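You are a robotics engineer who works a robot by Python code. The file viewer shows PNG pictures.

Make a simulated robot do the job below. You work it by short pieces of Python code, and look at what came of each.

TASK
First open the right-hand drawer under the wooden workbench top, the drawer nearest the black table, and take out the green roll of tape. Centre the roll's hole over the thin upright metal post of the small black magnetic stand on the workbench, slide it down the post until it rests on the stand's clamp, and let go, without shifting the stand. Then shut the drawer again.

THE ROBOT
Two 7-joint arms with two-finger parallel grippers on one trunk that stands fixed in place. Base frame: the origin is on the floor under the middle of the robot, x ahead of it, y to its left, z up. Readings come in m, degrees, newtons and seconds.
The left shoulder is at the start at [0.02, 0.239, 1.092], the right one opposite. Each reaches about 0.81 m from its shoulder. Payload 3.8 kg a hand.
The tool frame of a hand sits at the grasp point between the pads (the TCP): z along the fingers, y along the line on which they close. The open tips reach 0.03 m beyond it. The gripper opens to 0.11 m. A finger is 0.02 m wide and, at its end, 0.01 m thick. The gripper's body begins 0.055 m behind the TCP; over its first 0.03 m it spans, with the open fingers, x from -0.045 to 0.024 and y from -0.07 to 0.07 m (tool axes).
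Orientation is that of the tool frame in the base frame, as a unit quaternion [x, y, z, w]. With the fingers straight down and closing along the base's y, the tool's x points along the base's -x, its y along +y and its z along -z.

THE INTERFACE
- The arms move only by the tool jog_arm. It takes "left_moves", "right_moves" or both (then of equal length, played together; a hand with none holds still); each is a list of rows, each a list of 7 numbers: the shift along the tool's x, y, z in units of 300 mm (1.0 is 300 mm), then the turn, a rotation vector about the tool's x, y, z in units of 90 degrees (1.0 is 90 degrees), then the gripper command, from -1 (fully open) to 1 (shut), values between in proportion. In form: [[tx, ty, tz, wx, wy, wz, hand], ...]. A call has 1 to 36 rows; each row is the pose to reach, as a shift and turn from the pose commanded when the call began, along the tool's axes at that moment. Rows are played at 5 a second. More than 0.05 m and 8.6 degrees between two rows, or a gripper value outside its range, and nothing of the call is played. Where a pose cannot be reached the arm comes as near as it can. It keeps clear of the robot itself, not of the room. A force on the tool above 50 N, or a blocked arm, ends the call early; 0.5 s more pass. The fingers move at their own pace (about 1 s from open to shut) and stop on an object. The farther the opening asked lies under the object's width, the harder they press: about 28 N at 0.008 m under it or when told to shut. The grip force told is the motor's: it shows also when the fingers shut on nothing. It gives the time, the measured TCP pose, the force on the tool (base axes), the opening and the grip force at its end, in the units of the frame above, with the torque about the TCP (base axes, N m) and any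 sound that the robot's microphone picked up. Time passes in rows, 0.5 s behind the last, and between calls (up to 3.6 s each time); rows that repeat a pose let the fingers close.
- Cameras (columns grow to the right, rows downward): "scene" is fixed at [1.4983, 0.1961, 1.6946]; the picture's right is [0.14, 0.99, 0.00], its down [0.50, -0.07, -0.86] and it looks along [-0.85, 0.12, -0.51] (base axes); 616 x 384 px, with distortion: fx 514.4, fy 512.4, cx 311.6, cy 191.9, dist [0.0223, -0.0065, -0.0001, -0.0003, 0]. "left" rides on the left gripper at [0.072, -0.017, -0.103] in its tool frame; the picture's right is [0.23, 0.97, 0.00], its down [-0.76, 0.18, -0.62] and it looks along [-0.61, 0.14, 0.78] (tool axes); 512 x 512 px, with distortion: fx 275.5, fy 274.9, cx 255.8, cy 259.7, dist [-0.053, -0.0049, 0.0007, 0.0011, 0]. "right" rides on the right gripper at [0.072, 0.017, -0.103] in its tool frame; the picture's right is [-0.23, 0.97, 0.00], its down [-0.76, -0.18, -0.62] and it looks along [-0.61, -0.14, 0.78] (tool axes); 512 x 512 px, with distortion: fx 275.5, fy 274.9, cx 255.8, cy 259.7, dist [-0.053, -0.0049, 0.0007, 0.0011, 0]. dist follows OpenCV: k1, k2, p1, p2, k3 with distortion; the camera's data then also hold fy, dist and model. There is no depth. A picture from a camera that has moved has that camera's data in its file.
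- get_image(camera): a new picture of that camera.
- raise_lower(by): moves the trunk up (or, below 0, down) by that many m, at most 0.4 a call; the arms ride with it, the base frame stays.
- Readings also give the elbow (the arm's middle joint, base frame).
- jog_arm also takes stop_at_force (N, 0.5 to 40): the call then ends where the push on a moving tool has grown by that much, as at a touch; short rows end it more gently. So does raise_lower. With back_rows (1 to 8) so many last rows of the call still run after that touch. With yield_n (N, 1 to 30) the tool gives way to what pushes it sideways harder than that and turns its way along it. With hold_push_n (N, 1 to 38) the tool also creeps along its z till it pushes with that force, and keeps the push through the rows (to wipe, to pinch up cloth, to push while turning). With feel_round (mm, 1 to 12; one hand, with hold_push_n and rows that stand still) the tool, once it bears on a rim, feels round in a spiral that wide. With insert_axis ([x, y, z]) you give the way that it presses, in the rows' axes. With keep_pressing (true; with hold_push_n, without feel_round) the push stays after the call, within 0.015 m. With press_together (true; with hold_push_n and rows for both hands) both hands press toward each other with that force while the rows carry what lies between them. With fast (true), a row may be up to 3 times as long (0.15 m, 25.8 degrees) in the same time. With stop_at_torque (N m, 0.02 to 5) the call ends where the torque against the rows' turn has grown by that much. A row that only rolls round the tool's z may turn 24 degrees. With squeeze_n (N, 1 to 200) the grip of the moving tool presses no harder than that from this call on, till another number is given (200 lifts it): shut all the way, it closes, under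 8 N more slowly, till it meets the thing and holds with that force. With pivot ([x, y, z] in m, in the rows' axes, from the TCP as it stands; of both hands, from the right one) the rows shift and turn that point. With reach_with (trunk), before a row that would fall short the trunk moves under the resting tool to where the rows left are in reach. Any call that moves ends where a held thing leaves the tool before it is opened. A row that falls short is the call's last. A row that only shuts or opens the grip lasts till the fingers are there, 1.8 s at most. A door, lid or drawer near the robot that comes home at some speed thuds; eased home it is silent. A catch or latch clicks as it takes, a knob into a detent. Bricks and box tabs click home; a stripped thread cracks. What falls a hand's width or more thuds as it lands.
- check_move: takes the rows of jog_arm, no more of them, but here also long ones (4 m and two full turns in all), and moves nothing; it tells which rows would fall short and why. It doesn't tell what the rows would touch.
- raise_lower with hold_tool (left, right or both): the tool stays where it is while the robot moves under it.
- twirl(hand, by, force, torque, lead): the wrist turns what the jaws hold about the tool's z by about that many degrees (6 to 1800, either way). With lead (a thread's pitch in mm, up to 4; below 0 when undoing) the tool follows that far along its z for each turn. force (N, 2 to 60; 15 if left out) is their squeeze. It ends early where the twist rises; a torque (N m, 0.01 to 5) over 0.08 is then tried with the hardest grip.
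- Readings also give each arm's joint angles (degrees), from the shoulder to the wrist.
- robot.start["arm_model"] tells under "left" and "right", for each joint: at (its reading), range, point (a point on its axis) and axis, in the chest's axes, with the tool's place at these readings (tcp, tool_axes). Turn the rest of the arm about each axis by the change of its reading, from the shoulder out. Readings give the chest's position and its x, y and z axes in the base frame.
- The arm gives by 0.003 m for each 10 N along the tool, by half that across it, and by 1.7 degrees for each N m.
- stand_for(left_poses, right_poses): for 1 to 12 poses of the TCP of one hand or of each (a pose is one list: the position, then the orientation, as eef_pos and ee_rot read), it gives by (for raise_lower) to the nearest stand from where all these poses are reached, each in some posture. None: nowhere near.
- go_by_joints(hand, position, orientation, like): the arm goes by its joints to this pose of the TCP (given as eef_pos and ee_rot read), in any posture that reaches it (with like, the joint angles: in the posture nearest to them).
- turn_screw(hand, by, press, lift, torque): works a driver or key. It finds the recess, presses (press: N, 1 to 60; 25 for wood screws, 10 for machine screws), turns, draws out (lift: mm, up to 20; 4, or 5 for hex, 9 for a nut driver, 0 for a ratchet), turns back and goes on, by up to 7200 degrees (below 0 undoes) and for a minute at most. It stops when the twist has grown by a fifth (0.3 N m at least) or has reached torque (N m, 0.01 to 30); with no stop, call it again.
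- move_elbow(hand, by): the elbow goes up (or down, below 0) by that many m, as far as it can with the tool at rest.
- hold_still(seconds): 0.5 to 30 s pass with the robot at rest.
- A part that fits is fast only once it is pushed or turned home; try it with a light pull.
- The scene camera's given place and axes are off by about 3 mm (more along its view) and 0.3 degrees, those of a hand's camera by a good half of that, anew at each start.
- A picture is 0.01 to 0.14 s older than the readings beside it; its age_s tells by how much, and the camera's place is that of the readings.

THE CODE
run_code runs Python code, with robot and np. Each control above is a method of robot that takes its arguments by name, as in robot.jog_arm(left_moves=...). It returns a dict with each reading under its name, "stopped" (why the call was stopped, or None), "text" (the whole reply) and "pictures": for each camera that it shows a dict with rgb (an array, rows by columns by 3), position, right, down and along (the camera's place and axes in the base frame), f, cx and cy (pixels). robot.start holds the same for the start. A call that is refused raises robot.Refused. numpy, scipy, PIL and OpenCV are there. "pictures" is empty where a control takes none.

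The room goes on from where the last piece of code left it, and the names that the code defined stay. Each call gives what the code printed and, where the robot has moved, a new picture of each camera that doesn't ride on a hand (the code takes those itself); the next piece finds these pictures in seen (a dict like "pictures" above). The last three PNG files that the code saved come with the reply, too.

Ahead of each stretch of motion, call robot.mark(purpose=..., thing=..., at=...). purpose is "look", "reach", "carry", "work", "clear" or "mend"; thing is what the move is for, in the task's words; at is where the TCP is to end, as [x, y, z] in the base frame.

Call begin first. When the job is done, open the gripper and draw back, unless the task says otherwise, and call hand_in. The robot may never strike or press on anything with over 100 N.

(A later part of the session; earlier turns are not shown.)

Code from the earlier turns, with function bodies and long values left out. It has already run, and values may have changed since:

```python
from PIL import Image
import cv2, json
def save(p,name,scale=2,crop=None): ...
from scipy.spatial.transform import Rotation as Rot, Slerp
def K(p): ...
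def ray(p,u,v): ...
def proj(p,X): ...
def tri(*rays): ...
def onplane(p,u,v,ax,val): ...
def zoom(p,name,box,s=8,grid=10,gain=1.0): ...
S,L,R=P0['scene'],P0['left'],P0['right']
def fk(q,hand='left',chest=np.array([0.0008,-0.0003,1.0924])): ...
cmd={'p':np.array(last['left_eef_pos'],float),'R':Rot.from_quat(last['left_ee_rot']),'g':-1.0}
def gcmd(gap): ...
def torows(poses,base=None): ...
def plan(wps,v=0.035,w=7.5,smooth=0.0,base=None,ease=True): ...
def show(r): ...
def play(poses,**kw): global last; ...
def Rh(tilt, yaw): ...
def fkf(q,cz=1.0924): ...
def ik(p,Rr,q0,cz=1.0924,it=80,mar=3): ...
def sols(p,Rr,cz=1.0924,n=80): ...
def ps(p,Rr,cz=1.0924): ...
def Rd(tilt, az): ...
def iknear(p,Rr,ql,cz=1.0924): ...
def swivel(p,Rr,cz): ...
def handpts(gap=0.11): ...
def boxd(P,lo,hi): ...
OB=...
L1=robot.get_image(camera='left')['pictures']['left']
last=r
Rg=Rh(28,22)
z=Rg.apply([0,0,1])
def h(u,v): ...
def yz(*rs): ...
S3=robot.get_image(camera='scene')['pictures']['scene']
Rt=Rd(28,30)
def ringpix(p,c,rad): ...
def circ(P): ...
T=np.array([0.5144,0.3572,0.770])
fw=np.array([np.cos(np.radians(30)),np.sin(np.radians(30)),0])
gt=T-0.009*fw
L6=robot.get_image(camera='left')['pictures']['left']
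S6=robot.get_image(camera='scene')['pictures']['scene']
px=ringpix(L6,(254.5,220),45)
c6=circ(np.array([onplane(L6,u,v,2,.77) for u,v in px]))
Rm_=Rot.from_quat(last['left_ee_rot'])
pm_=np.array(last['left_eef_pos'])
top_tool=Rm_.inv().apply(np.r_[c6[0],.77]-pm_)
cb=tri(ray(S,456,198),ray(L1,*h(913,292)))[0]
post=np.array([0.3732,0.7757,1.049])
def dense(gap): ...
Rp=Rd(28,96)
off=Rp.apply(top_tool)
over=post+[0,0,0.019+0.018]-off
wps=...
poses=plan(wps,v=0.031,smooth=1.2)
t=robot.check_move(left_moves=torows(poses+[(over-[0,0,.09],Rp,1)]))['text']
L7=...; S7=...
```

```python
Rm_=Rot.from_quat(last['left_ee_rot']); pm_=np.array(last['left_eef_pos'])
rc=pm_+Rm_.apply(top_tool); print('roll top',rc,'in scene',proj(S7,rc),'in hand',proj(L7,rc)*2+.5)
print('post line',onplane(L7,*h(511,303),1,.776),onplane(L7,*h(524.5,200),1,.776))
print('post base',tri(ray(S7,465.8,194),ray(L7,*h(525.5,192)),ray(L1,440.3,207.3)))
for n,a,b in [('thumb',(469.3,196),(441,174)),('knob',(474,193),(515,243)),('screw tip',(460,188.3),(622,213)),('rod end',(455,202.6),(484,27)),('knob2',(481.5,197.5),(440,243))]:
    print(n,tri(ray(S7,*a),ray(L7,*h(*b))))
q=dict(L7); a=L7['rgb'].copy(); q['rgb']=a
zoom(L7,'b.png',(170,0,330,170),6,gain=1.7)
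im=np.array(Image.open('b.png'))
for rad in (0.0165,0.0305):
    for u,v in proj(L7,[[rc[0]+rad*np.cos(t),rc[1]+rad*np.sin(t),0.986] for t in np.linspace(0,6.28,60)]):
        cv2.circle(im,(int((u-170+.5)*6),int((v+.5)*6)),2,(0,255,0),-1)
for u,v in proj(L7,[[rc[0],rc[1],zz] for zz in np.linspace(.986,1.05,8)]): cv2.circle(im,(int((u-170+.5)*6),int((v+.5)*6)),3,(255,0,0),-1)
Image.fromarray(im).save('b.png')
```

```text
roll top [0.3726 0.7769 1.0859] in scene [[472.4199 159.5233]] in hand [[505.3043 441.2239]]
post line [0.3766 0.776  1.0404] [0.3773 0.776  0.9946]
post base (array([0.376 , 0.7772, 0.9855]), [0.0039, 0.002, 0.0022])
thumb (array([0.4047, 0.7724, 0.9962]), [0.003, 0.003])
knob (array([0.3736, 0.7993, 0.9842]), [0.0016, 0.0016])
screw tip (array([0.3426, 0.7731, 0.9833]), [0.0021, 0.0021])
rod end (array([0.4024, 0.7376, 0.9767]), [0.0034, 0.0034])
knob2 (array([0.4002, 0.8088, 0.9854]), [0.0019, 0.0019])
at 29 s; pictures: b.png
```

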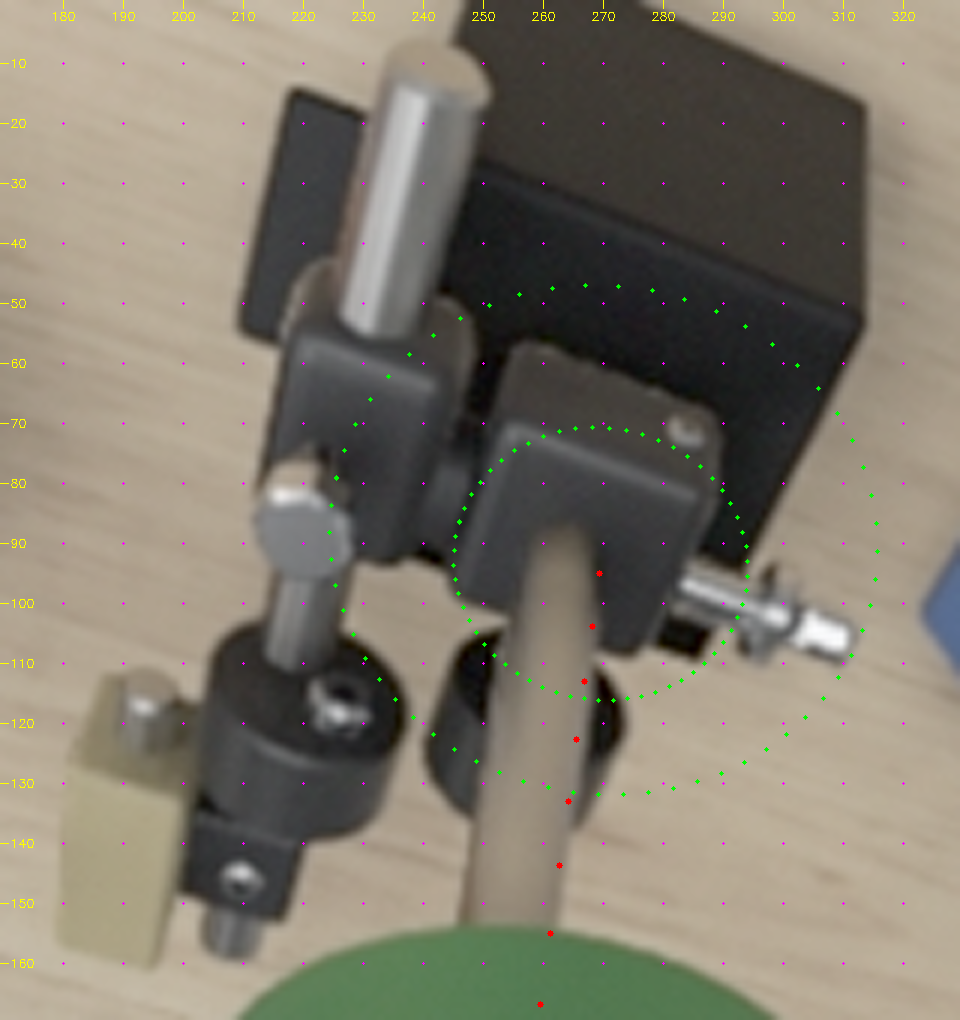

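```python
over2=over+[0.0045,0.0005,0]
mid=over2-[0,0,0.058]
robot.mark(purpose='carry',thing="green roll of tape",at=(over2-[0,0,0.075]).tolist())
poses=plan([(over2-[0,0,0.01],Rp,1),(mid,Rp,1)],v=0.009,smooth=0.4)
r=play(poses)
L8=robot.get_image(camera='left')['pictures']['left']; S8=robot.get_image(camera='scene')['pictures']['scene']
save(L8,'c.png'); zoom(S8,'a.png',(420,130,520,230),10,gain=1.4); zoom(L8,'b.png',(160,80,340,280),5,gain=1.6)
```

```text
time_s: 31.4
left_eef_pos: [0.3777, 0.7684, 1.0454]
left_ee_rot: [0.721, -0.649, -0.18, -0.163]
left_wrist_force: [0.4, -0.2, 0.4]
left_wrist_torque: [0.04, 0.0, 0.01]
left_finger_gap: 0.0608
left_grip_force: 17.7
left_joint angles: [87.0, 77.3, -90.0, 56.7, 63.5, -80.7, 78.4]
left_elbow: [0.1196, 0.547, 1.2274]
left joints allow a turn about the tool's z of: [250.0, -90.0]
trunk travel left (down, up): [-0.329, 0.241]
chest position: [-0.0005, -0.0003, 1.233]
at 31 s; pictures: scene, c.png, a.png, b.png
```

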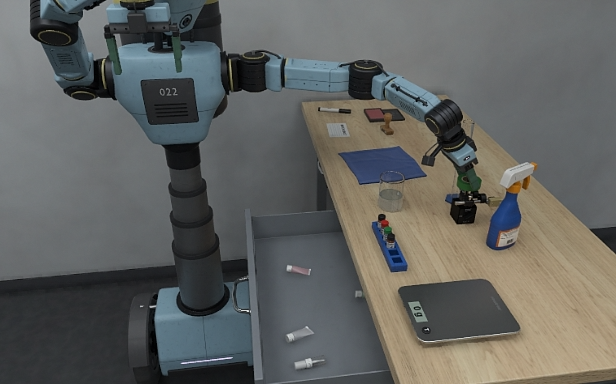

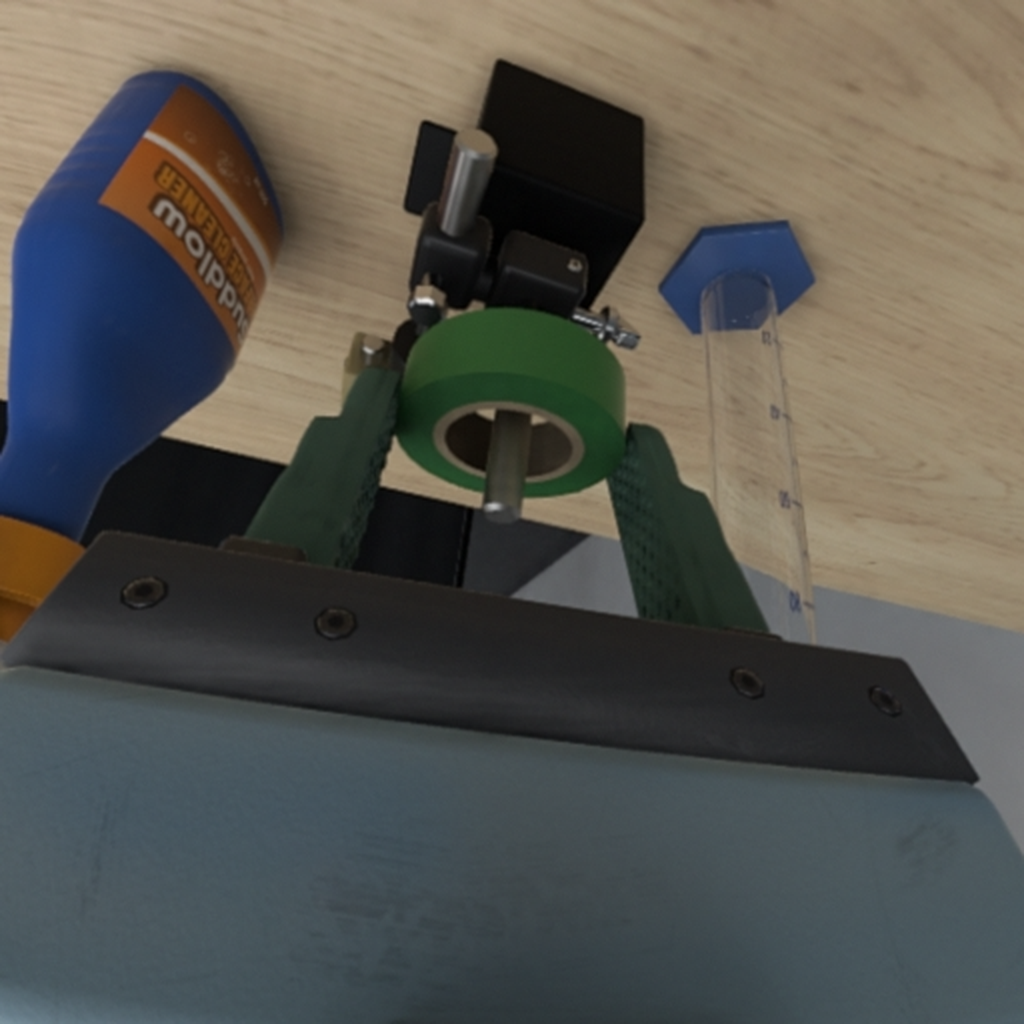

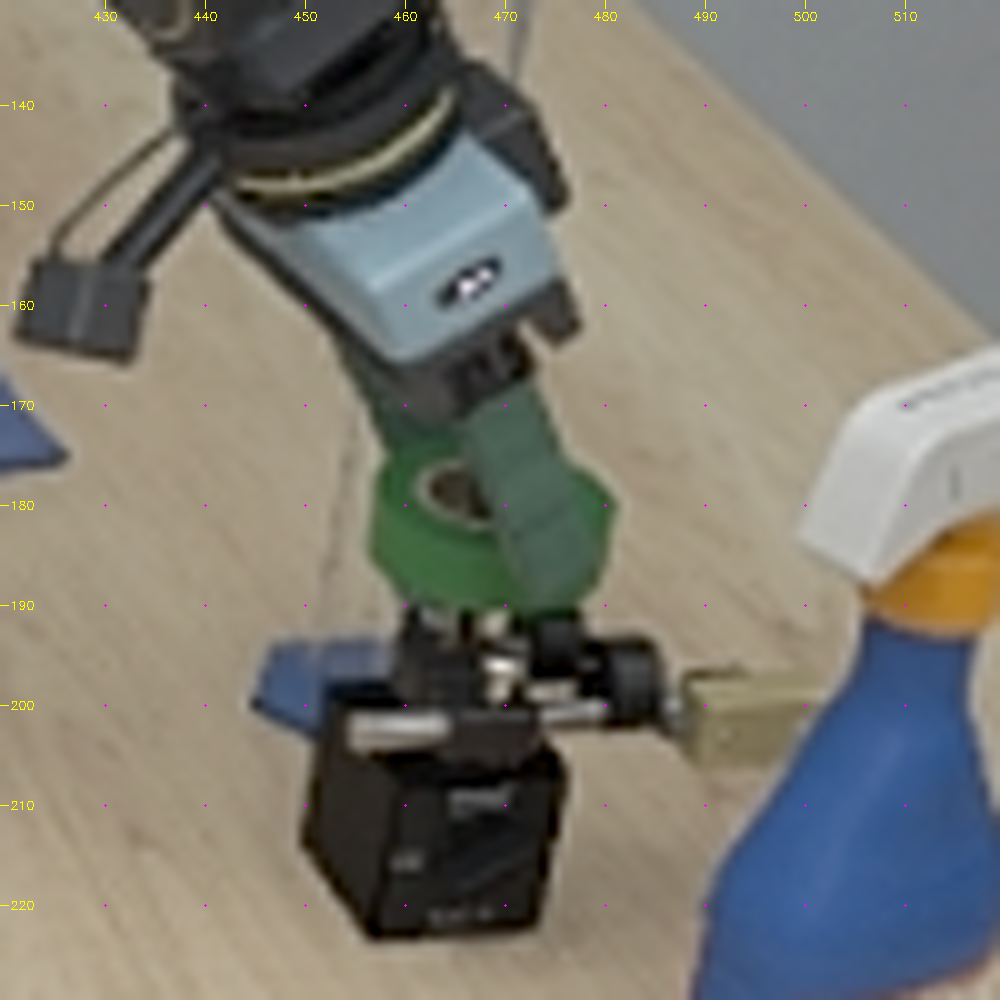

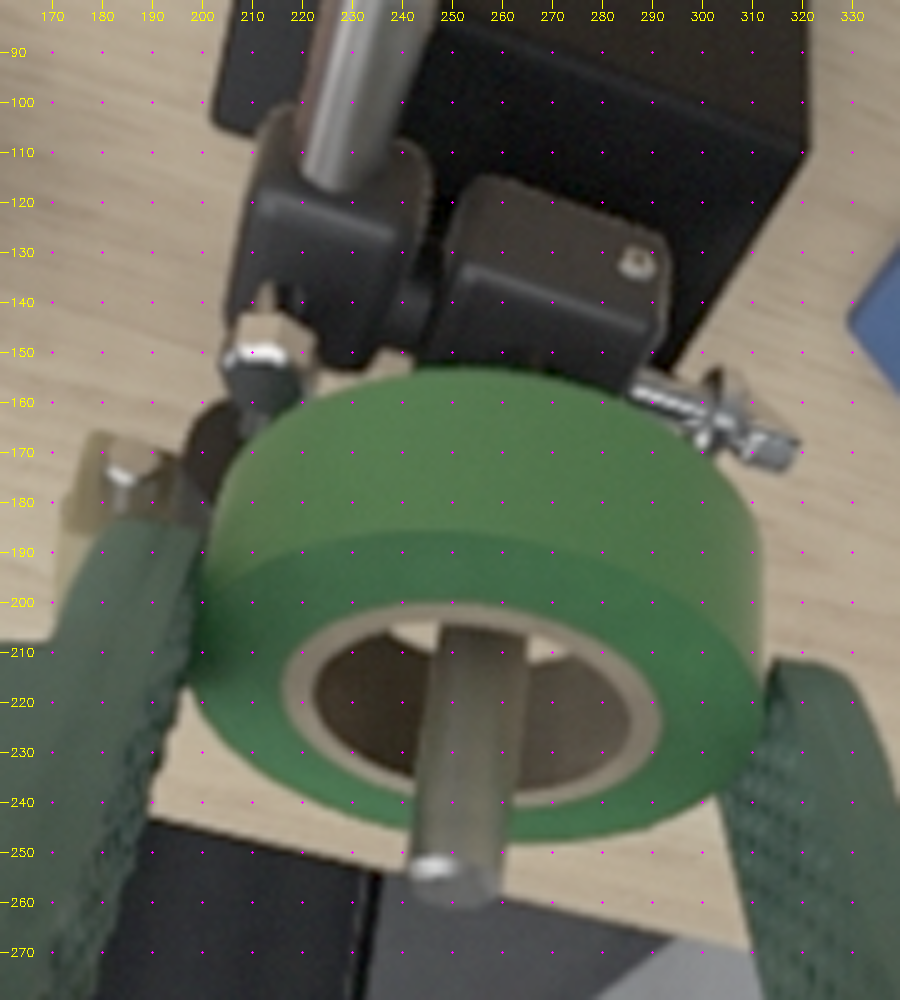

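```python
for n,a,b in [('thumb top',(220,89),(212,156)),('block corner1',(254,71),(253,134)),('block corner2',(285.5,82),(289,145)),('blk2 corner',(219.5,57),(212.5,120)),('screw tip',(309,106.5),(316,170.5)),('hole',(283.5,71.5),(287,132))]:
    print(n,tri(ray(L7,*a),ray(L8,*b)))
px=ringpix(L6,(254.5,220),45)
zc=last['left_eef_pos'][2]-0.0174
print('roll',circ(np.array([onplane(L8,u,v,2,zc) for u,v in px])),zc)
print('post top',onplane(L8,250.7,256,2,1.0485),tri(ray(L8,250.7,256),ray(S,469.6,172.3)))
```

```text
thumb top (array([0.4053, 0.7842, 0.9872]), [0.0002, 0.0002])
block corner1 (array([0.386 , 0.7736, 0.9718]), [0.0002, 0.0002])
block corner2 (array([0.3633, 0.7732, 0.9714]), [0.0001, 0.0001])
blk2 corner (array([0.4101, 0.7724, 0.9725]), [0.0002, 0.0002])
screw tip (array([0.3415, 0.7799, 0.9776]), [0.0002, 0.0002])
hole (array([0.3659, 0.7715, 0.9633]), [0.0002, 0.0002])
roll (array([0.3774, 0.7781]), np.float64(0.017916382311423482), np.float64(0.0006358257904401739)) 1.028
post top [0.3776 0.7743 1.0485] (array([0.3778, 0.7726, 1.0502]), [0.0009, 0.0009])
at 31 s; pictures: none, as the robot has not moved
```

```python
p0=cmd['p'].copy()
n=20
poses=[(p0+[0,-0.001*min(1,(i+1)/3),-0.036*(i+1)/n],Rp,1) for i in range(n)]
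r=play(poses,stop_at_force=2.0)
L9=robot.get_image(camera='left')['pictures']['left']; S9=robot.get_image(camera='scene')['pictures']['scene']
save(L9,'c.png'); zoom(S9,'a.png',(420,130,520,230),10,gain=1.4); zoom(L9,'b.png',(160,90,340,300),5,gain=1.6)
```

```text
time_s: 33.7
left_eef_pos: [0.3777, 0.7665, 1.0316]
left_ee_rot: [0.721, -0.649, -0.18, -0.163]
left_wrist_force: [-0.6, 0.3, -0.1]
left_wrist_torque: [-0.01, 0.05, 0.03]
left_finger_gap: 0.0608
left_grip_force: 18.1
left_joint angles: [85.2, 77.2, -90.2, 57.0, 64.1, -79.1, 79.5]
left_elbow: [0.1198, 0.5417, 1.2248]
left joints allow a turn about the tool's z of: [250.0, -90.0]
trunk travel left (down, up): [-0.329, 0.241]
chest position: [-0.0005, -0.0003, 1.233]
stopped in row 9 (left hand): the force on the tool changed by as much as was asked; the commanded pose now lies on the row's line, as far along as the tool got
at 34 s; pictures: scene, c.png, a.png, b.png
```

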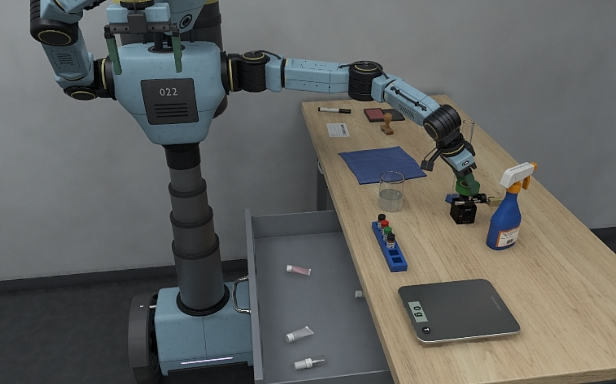

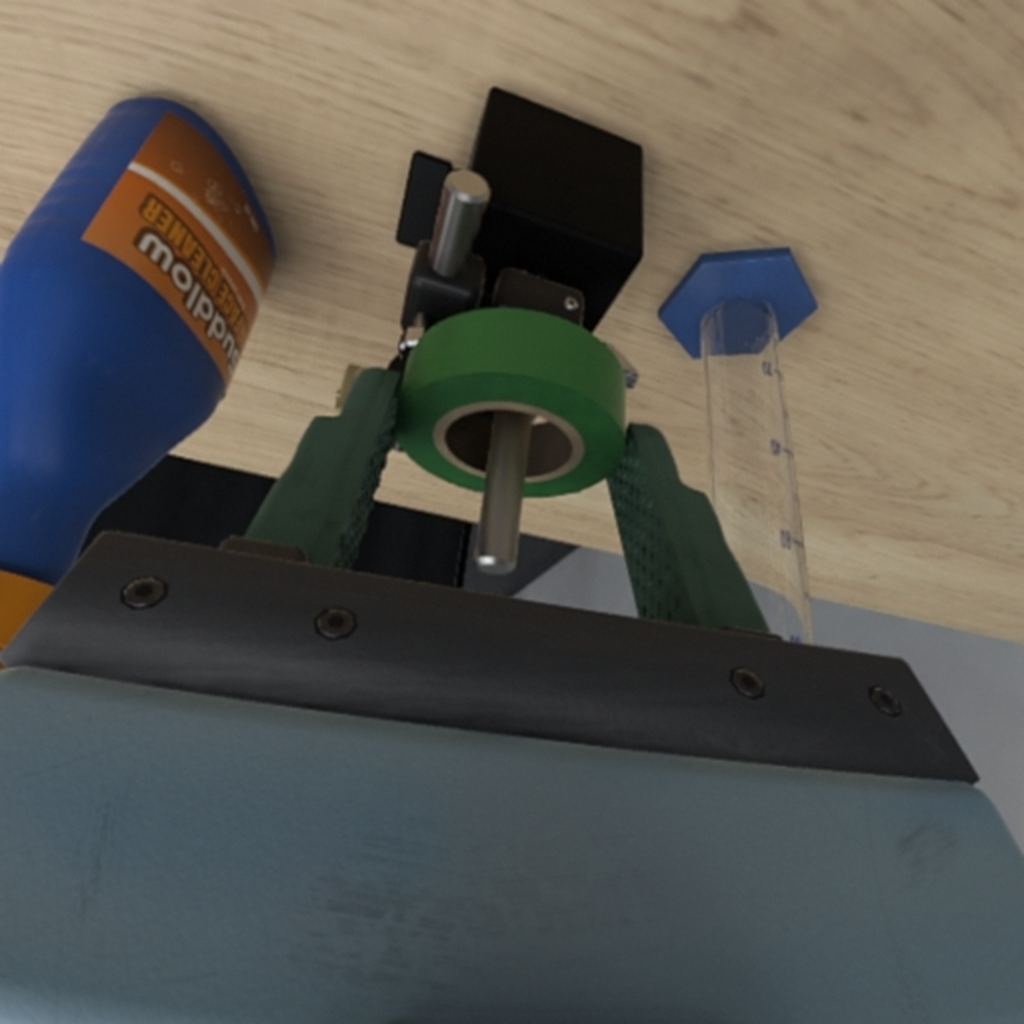

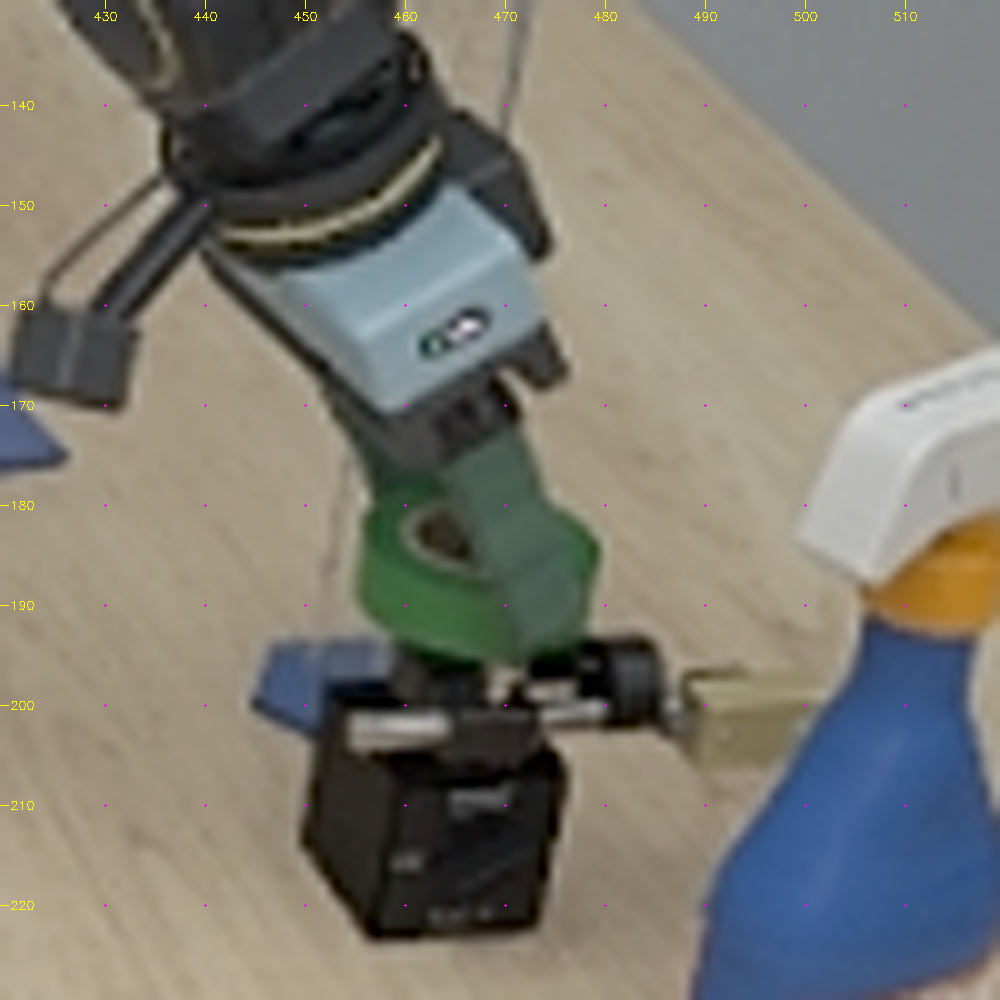

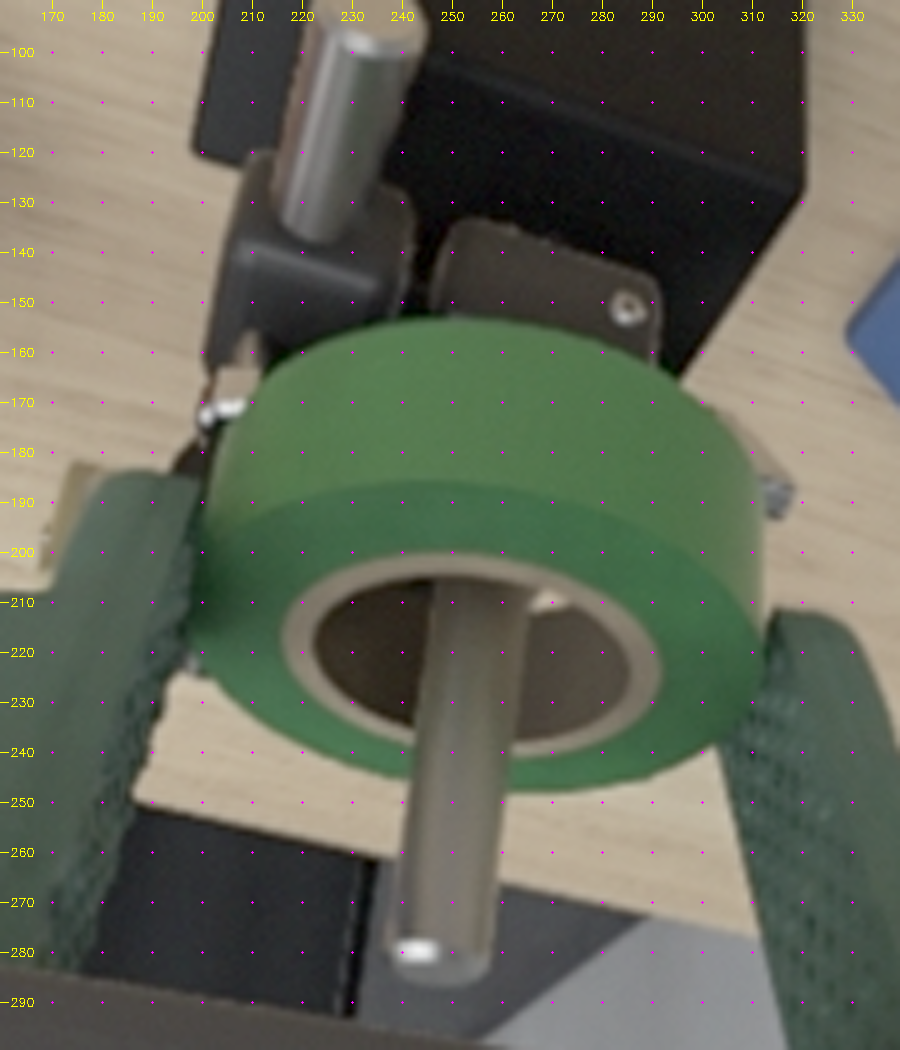

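```python
r=robot.hold_still(seconds=1.0); print(r['text'])
```

```text
time_s: 34.7
left_eef_pos: [0.3778, 0.7665, 1.0316]
left_ee_rot: [0.721, -0.649, -0.18, -0.163]
left_wrist_force: [-0.5, -0.9, 0.2]
left_mean force: [-0.12, 0.04, 0.15]
left_wrist_torque: [0.0, -0.02, 0.02]
left_finger_gap: 0.0608
left_grip_force: 18.1
left_joint angles: [85.2, 77.2, -90.2, 57.0, 64.1, -79.1, 79.5]
left_elbow: [0.1198, 0.5417, 1.2248]
right_eef_pos: [0.4207, 0.0119, 1.3964]
right_ee_rot: [0.0, 1.0, 0.0, -0.001]
right_wrist_force: [0.0, -0.5, -0.4]
right_mean force: [-0.13, -0.08, 0.22]
right_wrist_torque: [-0.02, 0.0, 0.03]
right_finger_gap: 0.1099
right_grip_force: 0.0
right_joint angles: [131.5, -2.2, -90.2, 47.7, -55.8, 115.2, -122.4]
right_elbow: [0.2611, -0.1989, 1.4453]
trunk travel left (down, up): [-0.329, 0.241]
chest position: [-0.0005, -0.0003, 1.233]
chest axes: [[1.0, 0.0, 0.0], [0.0, 1.0, 0.0], [0.0, 0.0, 1.0]]
at 35 s; pictures: scene
```

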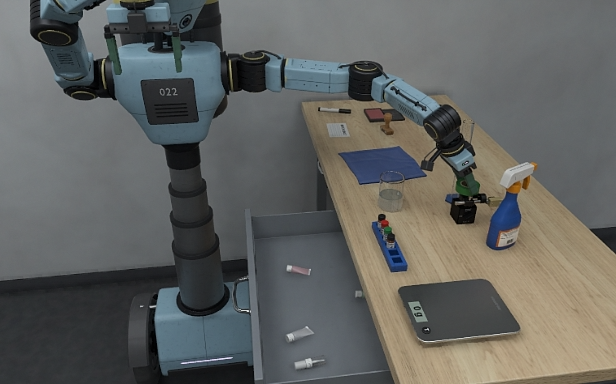

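```python
cmd['R']=Rp
p0=cmd['p']+[0,0.002,0]
robot.mark(purpose='clear',thing="green roll of tape",at=p0.tolist())
poses=[(p0,Rp,1),(p0,Rp,gcmd(0.064)),(p0,Rp,gcmd(0.07)),(p0,Rp,gcmd(0.08))]
r=play(poses)
L10=robot.get_image(camera='left')['pictures']['left']; S10=robot.get_image(camera='scene')['pictures']['scene']
save(L10,'c.png'); zoom(S10,'a.png',(420,130,520,230),10,gain=1.4)
```

```text
time_s: 35.8
left_eef_pos: [0.3789, 0.7679, 1.0325]
left_ee_rot: [0.721, -0.649, -0.18, -0.163]
left_wrist_force: [-0.7, 0.8, 0.9]
left_mean force: [-0.05, 0.0, -0.04]
left_wrist_torque: [0.01, 0.02, -0.01]
left_finger_gap: 0.0798
left_grip_force: 0.0
left_joint angles: [85.1, 77.0, -90.1, 56.2, 64.2, -78.9, 79.0]
left_elbow: [0.1208, 0.5453, 1.2243]
left joints allow a turn about the tool's z of: [250.0, -90.0]
trunk travel left (down, up): [-0.329, 0.241]
chest position: [-0.0005, -0.0003, 1.233]
at 36 s; pictures: scene, c.png, a.png
```

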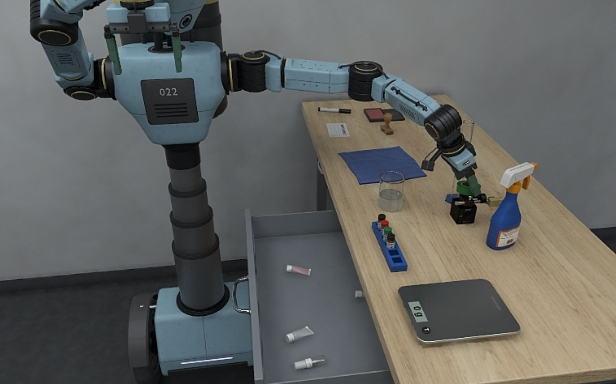

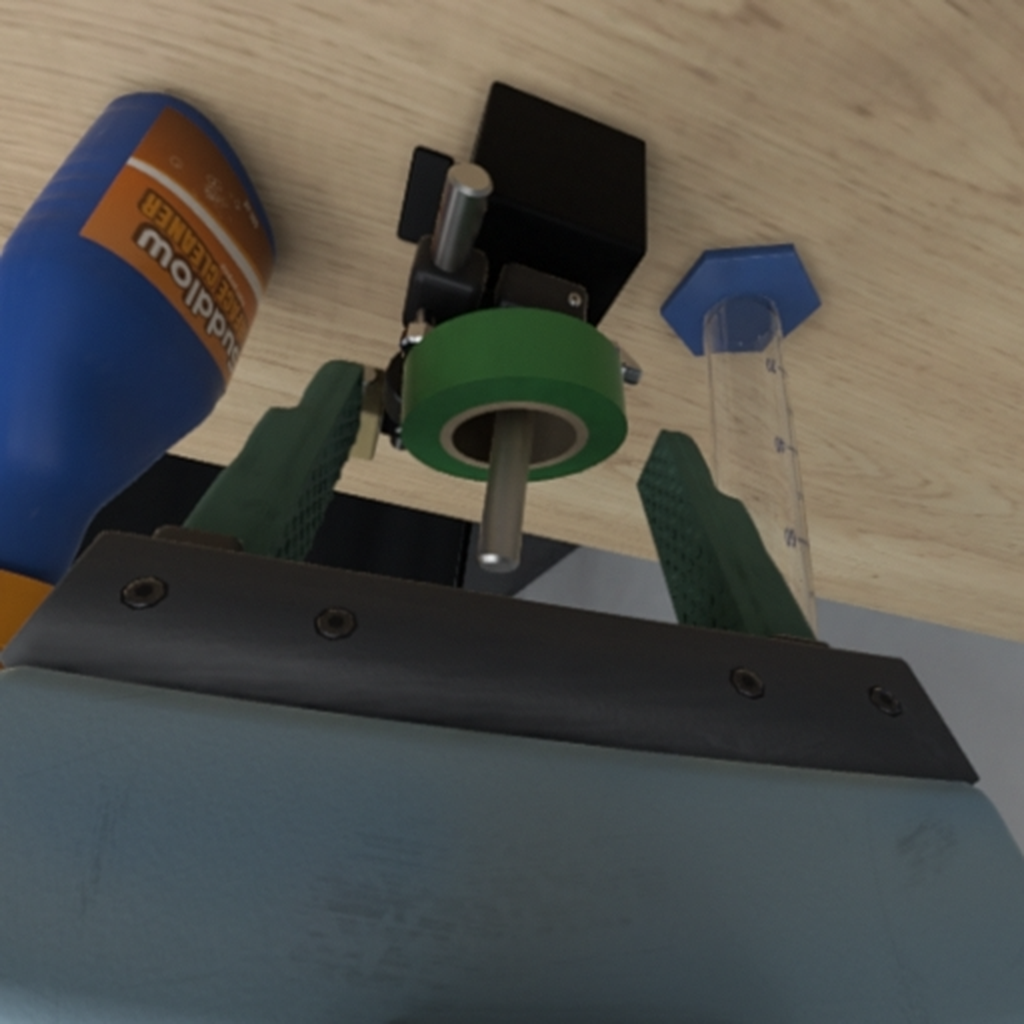

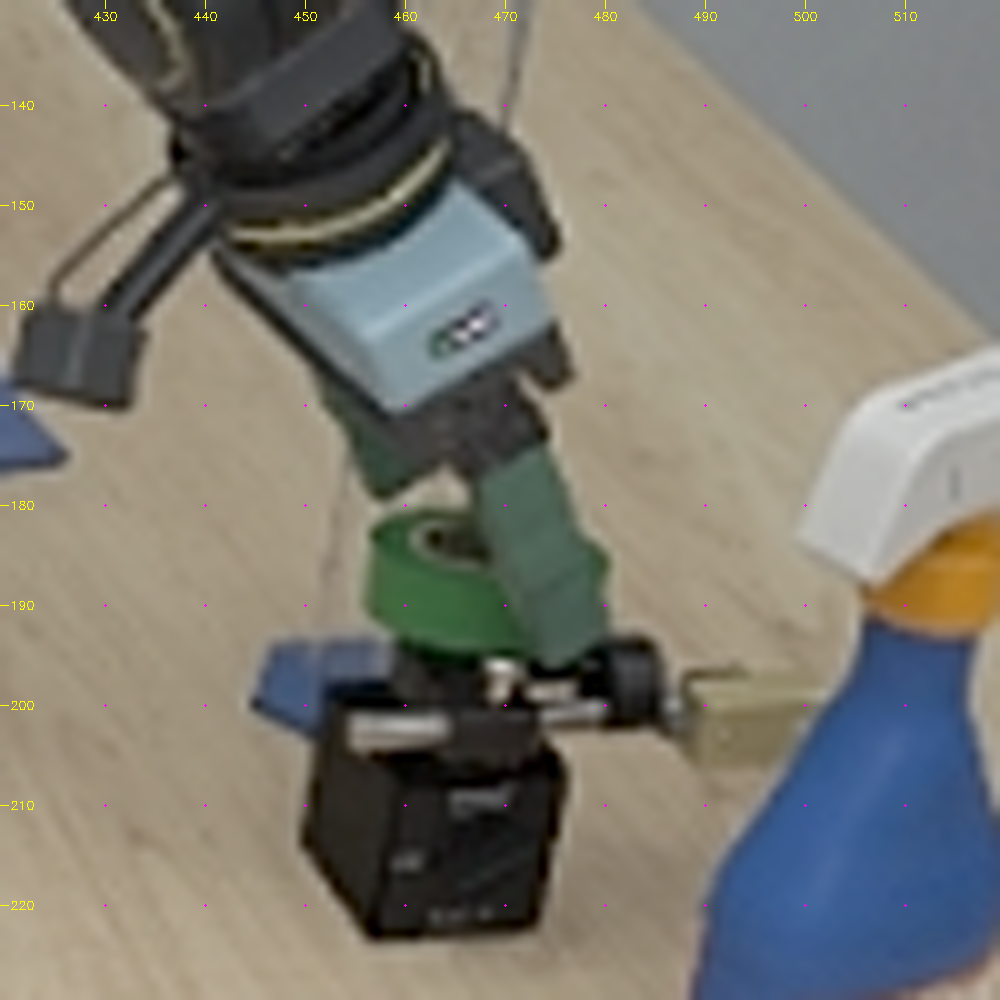

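```python
def shift(A,B,box):
    x0,y0,x1,y1=box
    a=cv2.cvtColor(A['rgb'],cv2.COLOR_RGB2GRAY).astype(np.float32); b=cv2.cvtColor(B['rgb'],cv2.COLOR_RGB2GRAY).astype(np.float32)
    cc,w=cv2.findTransformECC(a[y0:y1,x0:x1],b[y0:y1,x0:x1],np.eye(2,3,dtype=np.float32),cv2.MOTION_TRANSLATION); return round(cc,3),w[:,2]
print('drawer shift px',shift(S3,S10,(240,325,330,380)),'stand',shift(S,S10,(446,203,480,228)))
gh=np.array([0.4797,0.1275,0.8055])
s2=Slerp([0,1],Rot.concatenate([Rp,Rg])); zp=Rp.apply([0,0,1]); p0=cmd['p']
wps=[(p0+[0.002,-0.04,0.06],Rp,gcmd(.08)),(np.array([0.405,0.63,1.115]),s2(.08),gcmd(.08)),(np.array([0.465,0.41,1.06]),s2(.38),gcmd(.055)),(np.array([0.485,0.2,0.97]),s2(.65),gcmd(.035)),(np.array([0.48,0.105,0.915]),s2(.8),gcmd(.03)),(gh-0.052*z+[0.008,0,0],Rg,gcmd(.03)),(gh,Rg,gcmd(.03))]
poses=plan(wps[:-1],v=0.034,w=7,smooth=0.8)
b1=dict(p=wps[-2][0],R=Rg,g=gcmd(.03))
poses2=plan(wps[-1:],v=0.02,base=b1,ease=False)+[(gh,Rg,1.0)]
for p_,r_,g_ in poses+poses2:
    Pp=r_.apply(dense(0.055*(1-g_)))+p_
    print(p_,[round(float(boxd(Pp,*OB[k])),3) for k in ('bench','rack','beaker','cyl','front','bar')])
print(len(poses+poses2)); print(robot.check_move(left_moves=torows(poses+poses2))['text'])
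```

```text
drawer shift px (0.996, array([-0.5041,  0.1267], dtype=float32)) stand (0.996, array([-0.0801, -0.1193], dtype=float32))
[0.3781 0.761  1.0427] [0.112, 0.139, 0.088, 0.021, 0.49, 0.56]
[0.3792 0.7455 1.0642] [0.133, 0.151, 0.1, 0.034, 0.486, 0.557]
[0.3823 0.7229 1.086 ] [0.155, 0.165, 0.09, 0.056, 0.478, 0.55]
[0.3886 0.6945 1.0988] [0.166, 0.17, 0.079, 0.081, 0.46, 0.533]
[0.3965 0.6632 1.1065] [0.173, 0.159, 0.074, 0.11, 0.438, 0.51]
[0.4048 0.6315 1.11  ] [0.176, 0.14, 0.077, 0.14, 0.412, 0.484]
[0.4132 0.5999 1.1067] [0.171, 0.119, 0.08, 0.17, 0.381, 0.453]
[0.4218 0.5684 1.0996] [0.162, 0.103, 0.081, 0.201, 0.348, 0.421]
[0.4304 0.5368 1.0917] [0.153, 0.093, 0.083, 0.232, 0.316, 0.389]
[0.439  0.5052 1.0838] [0.144, 0.084, 0.092, 0.263, 0.285, 0.358]
[0.4476 0.4737 1.0759] [0.135, 0.085, 0.109, 0.295, 0.257, 0.329]
[0.456  0.4422 1.0678] [0.126, 0.098, 0.131, 0.328, 0.23, 0.301]
[0.4631 0.4108 1.0585] [0.122, 0.114, 0.156, 0.36, 0.205, 0.275]
[0.4676 0.3798 1.0468] [0.125, 0.128, 0.18, 0.39, 0.182, 0.248]
[0.4708 0.349  1.0338] [0.135, 0.145, 0.206, 0.421, 0.16, 0.223]
[0.4737 0.3182 1.0206] [0.15, 0.166, 0.234, 0.452, 0.143, 0.201]
[0.4767 0.2874 1.0074] [0.163, 0.191, 0.262, 0.483, 0.128, 0.182]
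[0.4796 0.2566 0.9942] [0.181, 0.219, 0.292, 0.514, 0.112, 0.166]
[0.4823 0.2259 0.9808] [0.201, 0.248, 0.321, 0.545, 0.086, 0.148]
[0.4836 0.1956 0.9663] [0.225, 0.277, 0.35, 0.575, 0.065, 0.131]
[0.4831 0.1662 0.9503] [0.249, 0.307, 0.377, 0.603, 0.049, 0.106]
[0.4816 0.1378 0.9332] [0.275, 0.336, 0.404, 0.63, 0.042, 0.086]
[0.4795 0.1142 0.9136] [0.296, 0.361, 0.426, 0.653, 0.05, 0.067]
[0.4765 0.1004 0.8892] [0.309, 0.374, 0.438, 0.665, 0.046, 0.047]
[0.4728 0.0928 0.8618] [0.316, 0.383, 0.447, 0.673, 0.04, 0.03]
[0.4697 0.0875 0.8394] [0.322, 0.39, 0.454, 0.68, 0.045, 0.03]
[0.4682 0.0849 0.8281] [0.325, 0.395, 0.458, 0.684, 0.048, 0.031]
[0.472  0.0991 0.8206] [0.31, 0.382, 0.447, 0.672, 0.033, 0.021]
[0.4759 0.1133 0.813 ] [0.296, 0.369, 0.436, 0.66, 0.019, 0.017]
[0.4797 0.1275 0.8055] [0.282, 0.357, 0.426, 0.649, 0.005, 0.019]
[0.4797 0.1275 0.8055] [0.289, 0.368, 0.435, 0.657, 0.012, 0.007]
31
every row is in reach
at 36 s; pictures: scene
```

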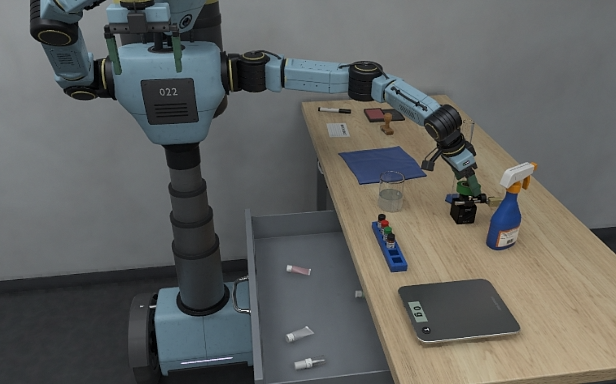

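```python
gh=np.array([0.4797,0.1255,0.8055])
back=p0+[0.004,-0.05,0.06]
robot.mark(purpose='clear',thing="green roll of tape",at=back.tolist())
r=play(plan([(back,Rp,gcmd(.08))],v=0.03))
L11=robot.get_image(camera='left')['pictures']['left']; save(L11,'b.png')
wps=[(np.array([0.405,0.63,1.11]),s2(.08),gcmd(.08)),(np.array([0.465,0.41,1.06]),s2(.38),gcmd(.055)),(np.array([0.485,0.2,0.97]),s2(.65),gcmd(.035)),(np.array([0.48,0.105,0.915]),s2(.8),gcmd(.03)),(gh-0.052*z+[0.008,0,0],Rg,gcmd(.03)),(gh,Rg,gcmd(.03))]
poses=plan(wps[:-1],v=0.034,w=7,smooth=0.8)
b1=dict(p=wps[-2][0],R=Rg,g=gcmd(.03))
poses+=plan(wps[-1:],v=0.022,base=b1)+[(gh,Rg,1.0)]
t=robot.check_move(left_moves=torows(poses))['text']; print(t)
if 'every row' in t and not r['stopped']:
    robot.mark(purpose='reach',thing="handle of the right-hand drawer",at=gh.tolist())
    r=play(poses,squeeze_n=200)
    L12=robot.get_image(camera='left')['pictures']['left']; S12=robot.get_image(camera='scene')['pictures']['scene']
    save(L12,'c.png',1.5); zoom(S12,'a.png',(420,130,520,230),10,gain=1.4)
```

```text
time_s: 37.2
left_eef_pos: [0.3832, 0.7195, 1.0926]
left_ee_rot: [0.72, -0.65, -0.179, -0.164]
left_wrist_force: [-0.1, 0.0, 0.8]
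left_wrist_torque: [-0.01, -0.04, 0.01]
left_finger_gap: 0.0798
left_grip_force: 0.0
left_joint angles: [90.9, 80.2, -85.8, 70.8, 60.4, -92.6, 84.6]
left_elbow: [0.1041, 0.5506, 1.2376]
left joints allow a turn about the tool's z of: [250.0, -90.0]
trunk travel left (down, up): [-0.329, 0.241]
chest position: [-0.0005, -0.0003, 1.233]
every row is in reach
time_s: 44.7
left_eef_pos: [0.4801, 0.1264, 0.8059]
left_ee_rot: [0.104, 0.843, 0.503, 0.159]
left_wrist_force: [0.4, -0.7, -1.1]
left_wrist_torque: [-0.07, 0.32, -0.2]
left_finger_gap: 0.0115
left_grip_force: 28.1
left_joint angles: [65.9, -8.4, -128.6, 52.2, 49.3, -100.2, 67.5]
left_elbow: [0.301, 0.1697, 1.0868]
left joints allow a turn about the tool's z of: [240.0, -130.0]
trunk travel left (down, up): [-0.329, 0.241]
chest position: [-0.0001, -0.0007, 1.2326]
at 45 s; pictures: scene, b.png, c.png, a.png
```

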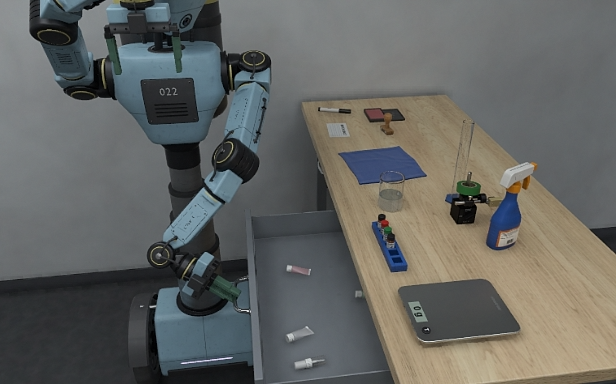

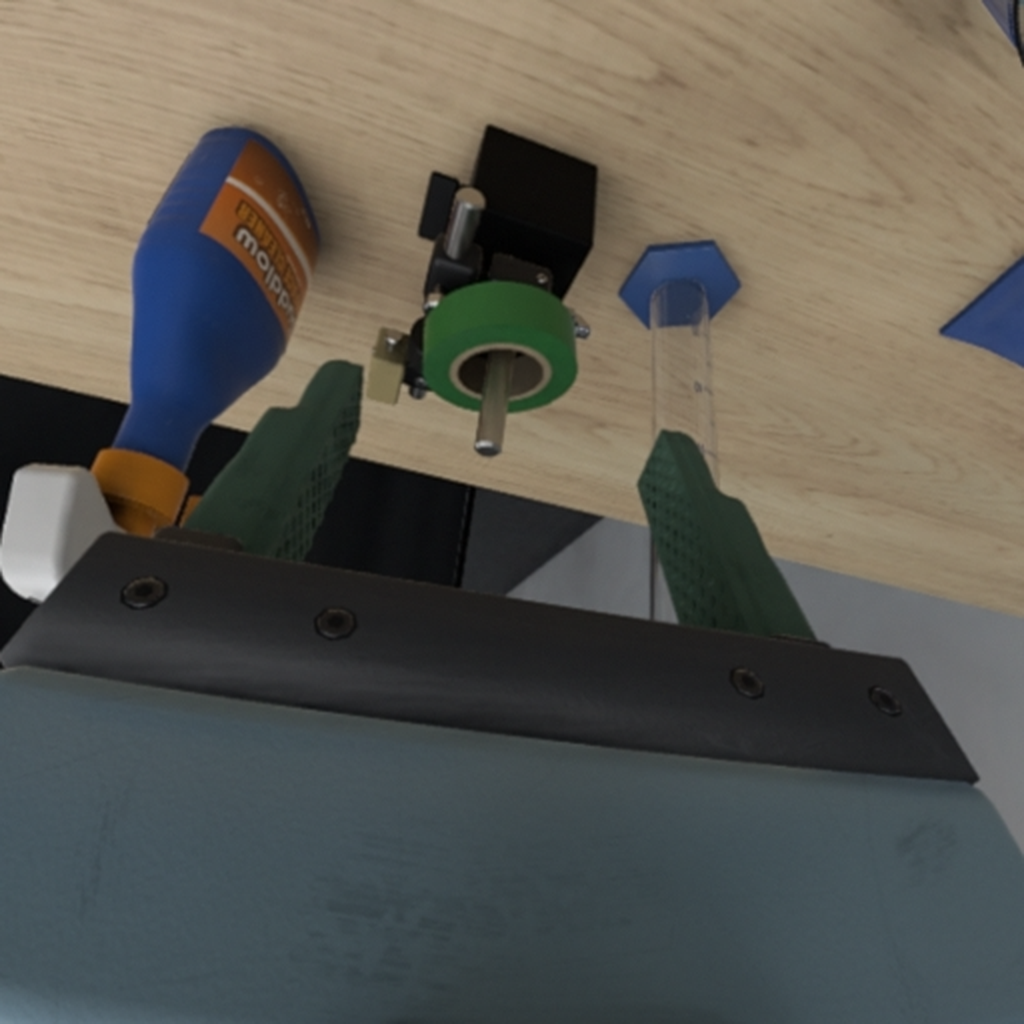

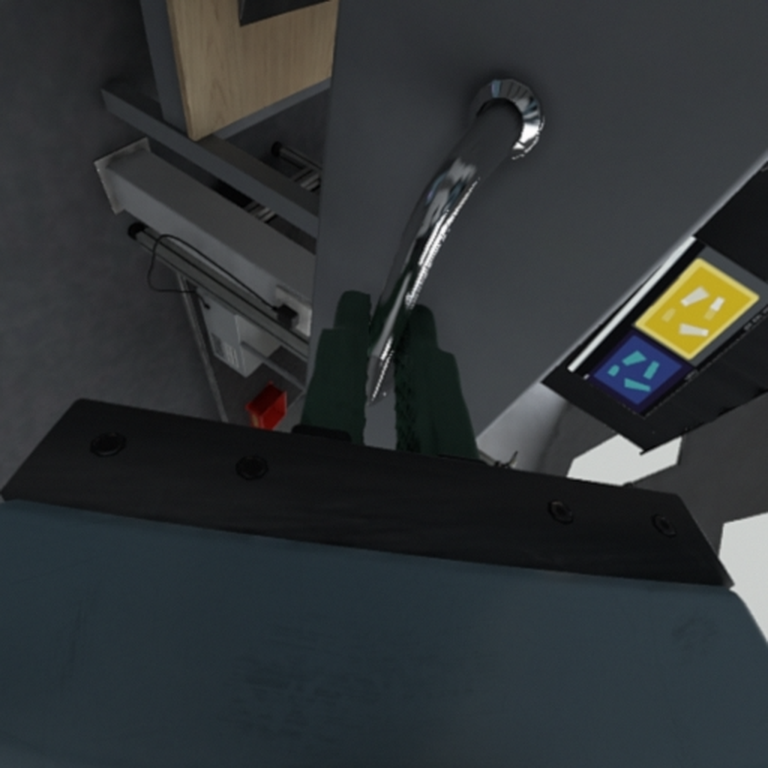

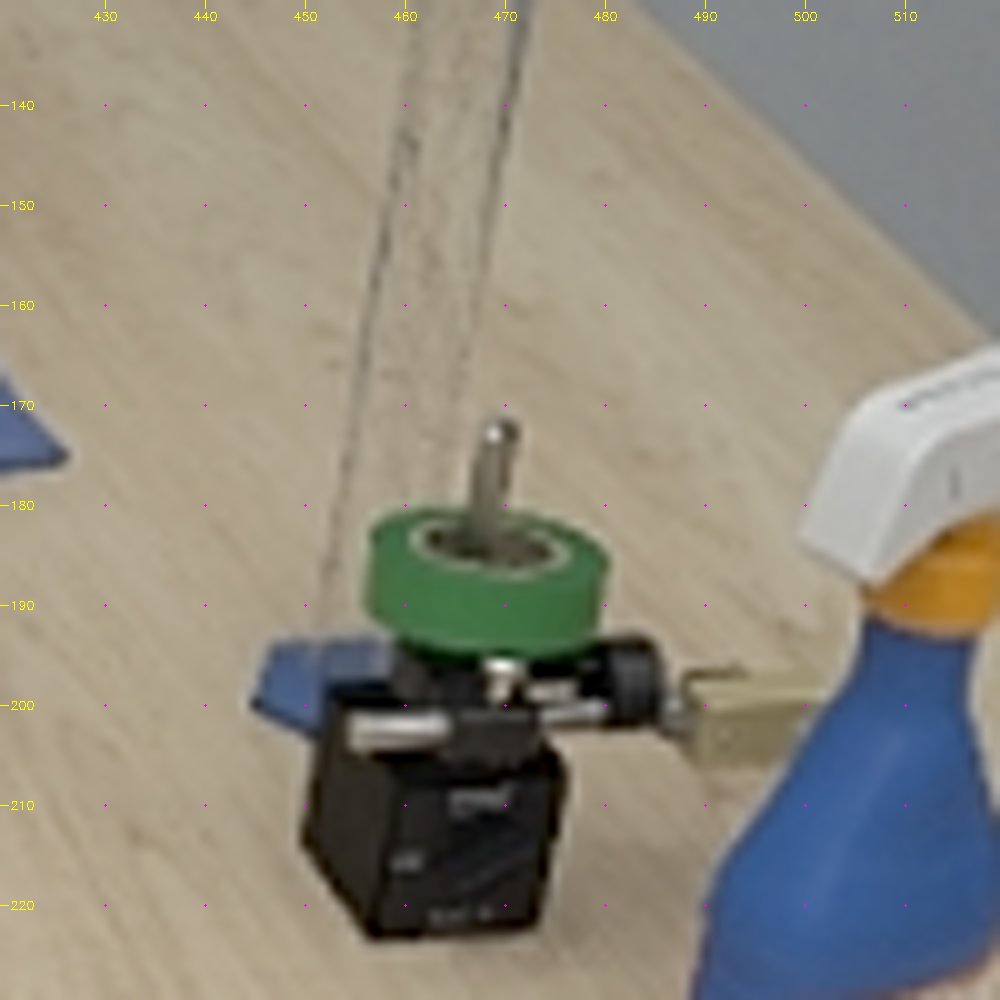

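```python
robot.mark(purpose='work',thing="right-hand drawer",at=[0.4797,0.454,0.8055])
n=19; D=0.442-gh[1]
poses=[(gh+[0,D*(1-np.cos(np.pi*(i+1)/n))/2,0],Rg,1.0) for i in range(n)]
print(robot.check_move(left_moves=torows(poses))['text'])
r=play(poses)
if not r['stopped']:
    p1=cmd['p'].copy()
    r=play([(p1+[0,0.003*(i+1),0],Rg,1.0) for i in range(9)],stop_at_force=9)
L13=robot.get_image(camera='left')['pictures']['left']; save(L13,'c.png',1.5)
```

```text
every row is in reach
time_s: 48.9
left_eef_pos: [0.4803, 0.4467, 0.8057]
left_ee_rot: [0.103, 0.842, 0.505, 0.16]
left_wrist_force: [-2.8, 7.2, 0.9]
left_wrist_torque: [-0.09, 0.36, -0.29]
left_finger_gap: 0.0115
left_grip_force: 28.1
left_joint angles: [67.3, 38.7, -121.9, 77.4, 23.0, -86.0, 62.9]
left_elbow: [0.261, 0.4201, 1.1157]
left joints allow a turn about the tool's z of: [240.0, -180.0]
trunk travel left (down, up): [-0.329, 0.241]
chest position: [-0.0002, 0.0008, 1.2325]
time_s: 50.7
left_eef_pos: [0.4804, 0.4513, 0.8065]
left_ee_rot: [0.106, 0.843, 0.504, 0.159]
left_wrist_force: [-2.7, -3.1, -0.5]
left_wrist_torque: [-0.03, 0.33, -0.24]
left_finger_gap: 0.0114
left_grip_force: 27.6
left_joint angles: [67.1, 39.4, -121.5, 77.4, 22.5, -85.2, 62.3]
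left_elbow: [0.2579, 0.4235, 1.1141]
left joints allow a turn about the tool's z of: [240.0, -180.0]
trunk travel left (down, up): [-0.329, 0.241]
chest position: [0.0003, 0.0002, 1.2333]
heard: click
stopped in row 6 (left hand): the force on the tool changed by as much as was asked; the commanded pose now lies on the row's line, as far along as the tool got
at 51 s; pictures: scene, c.png
```

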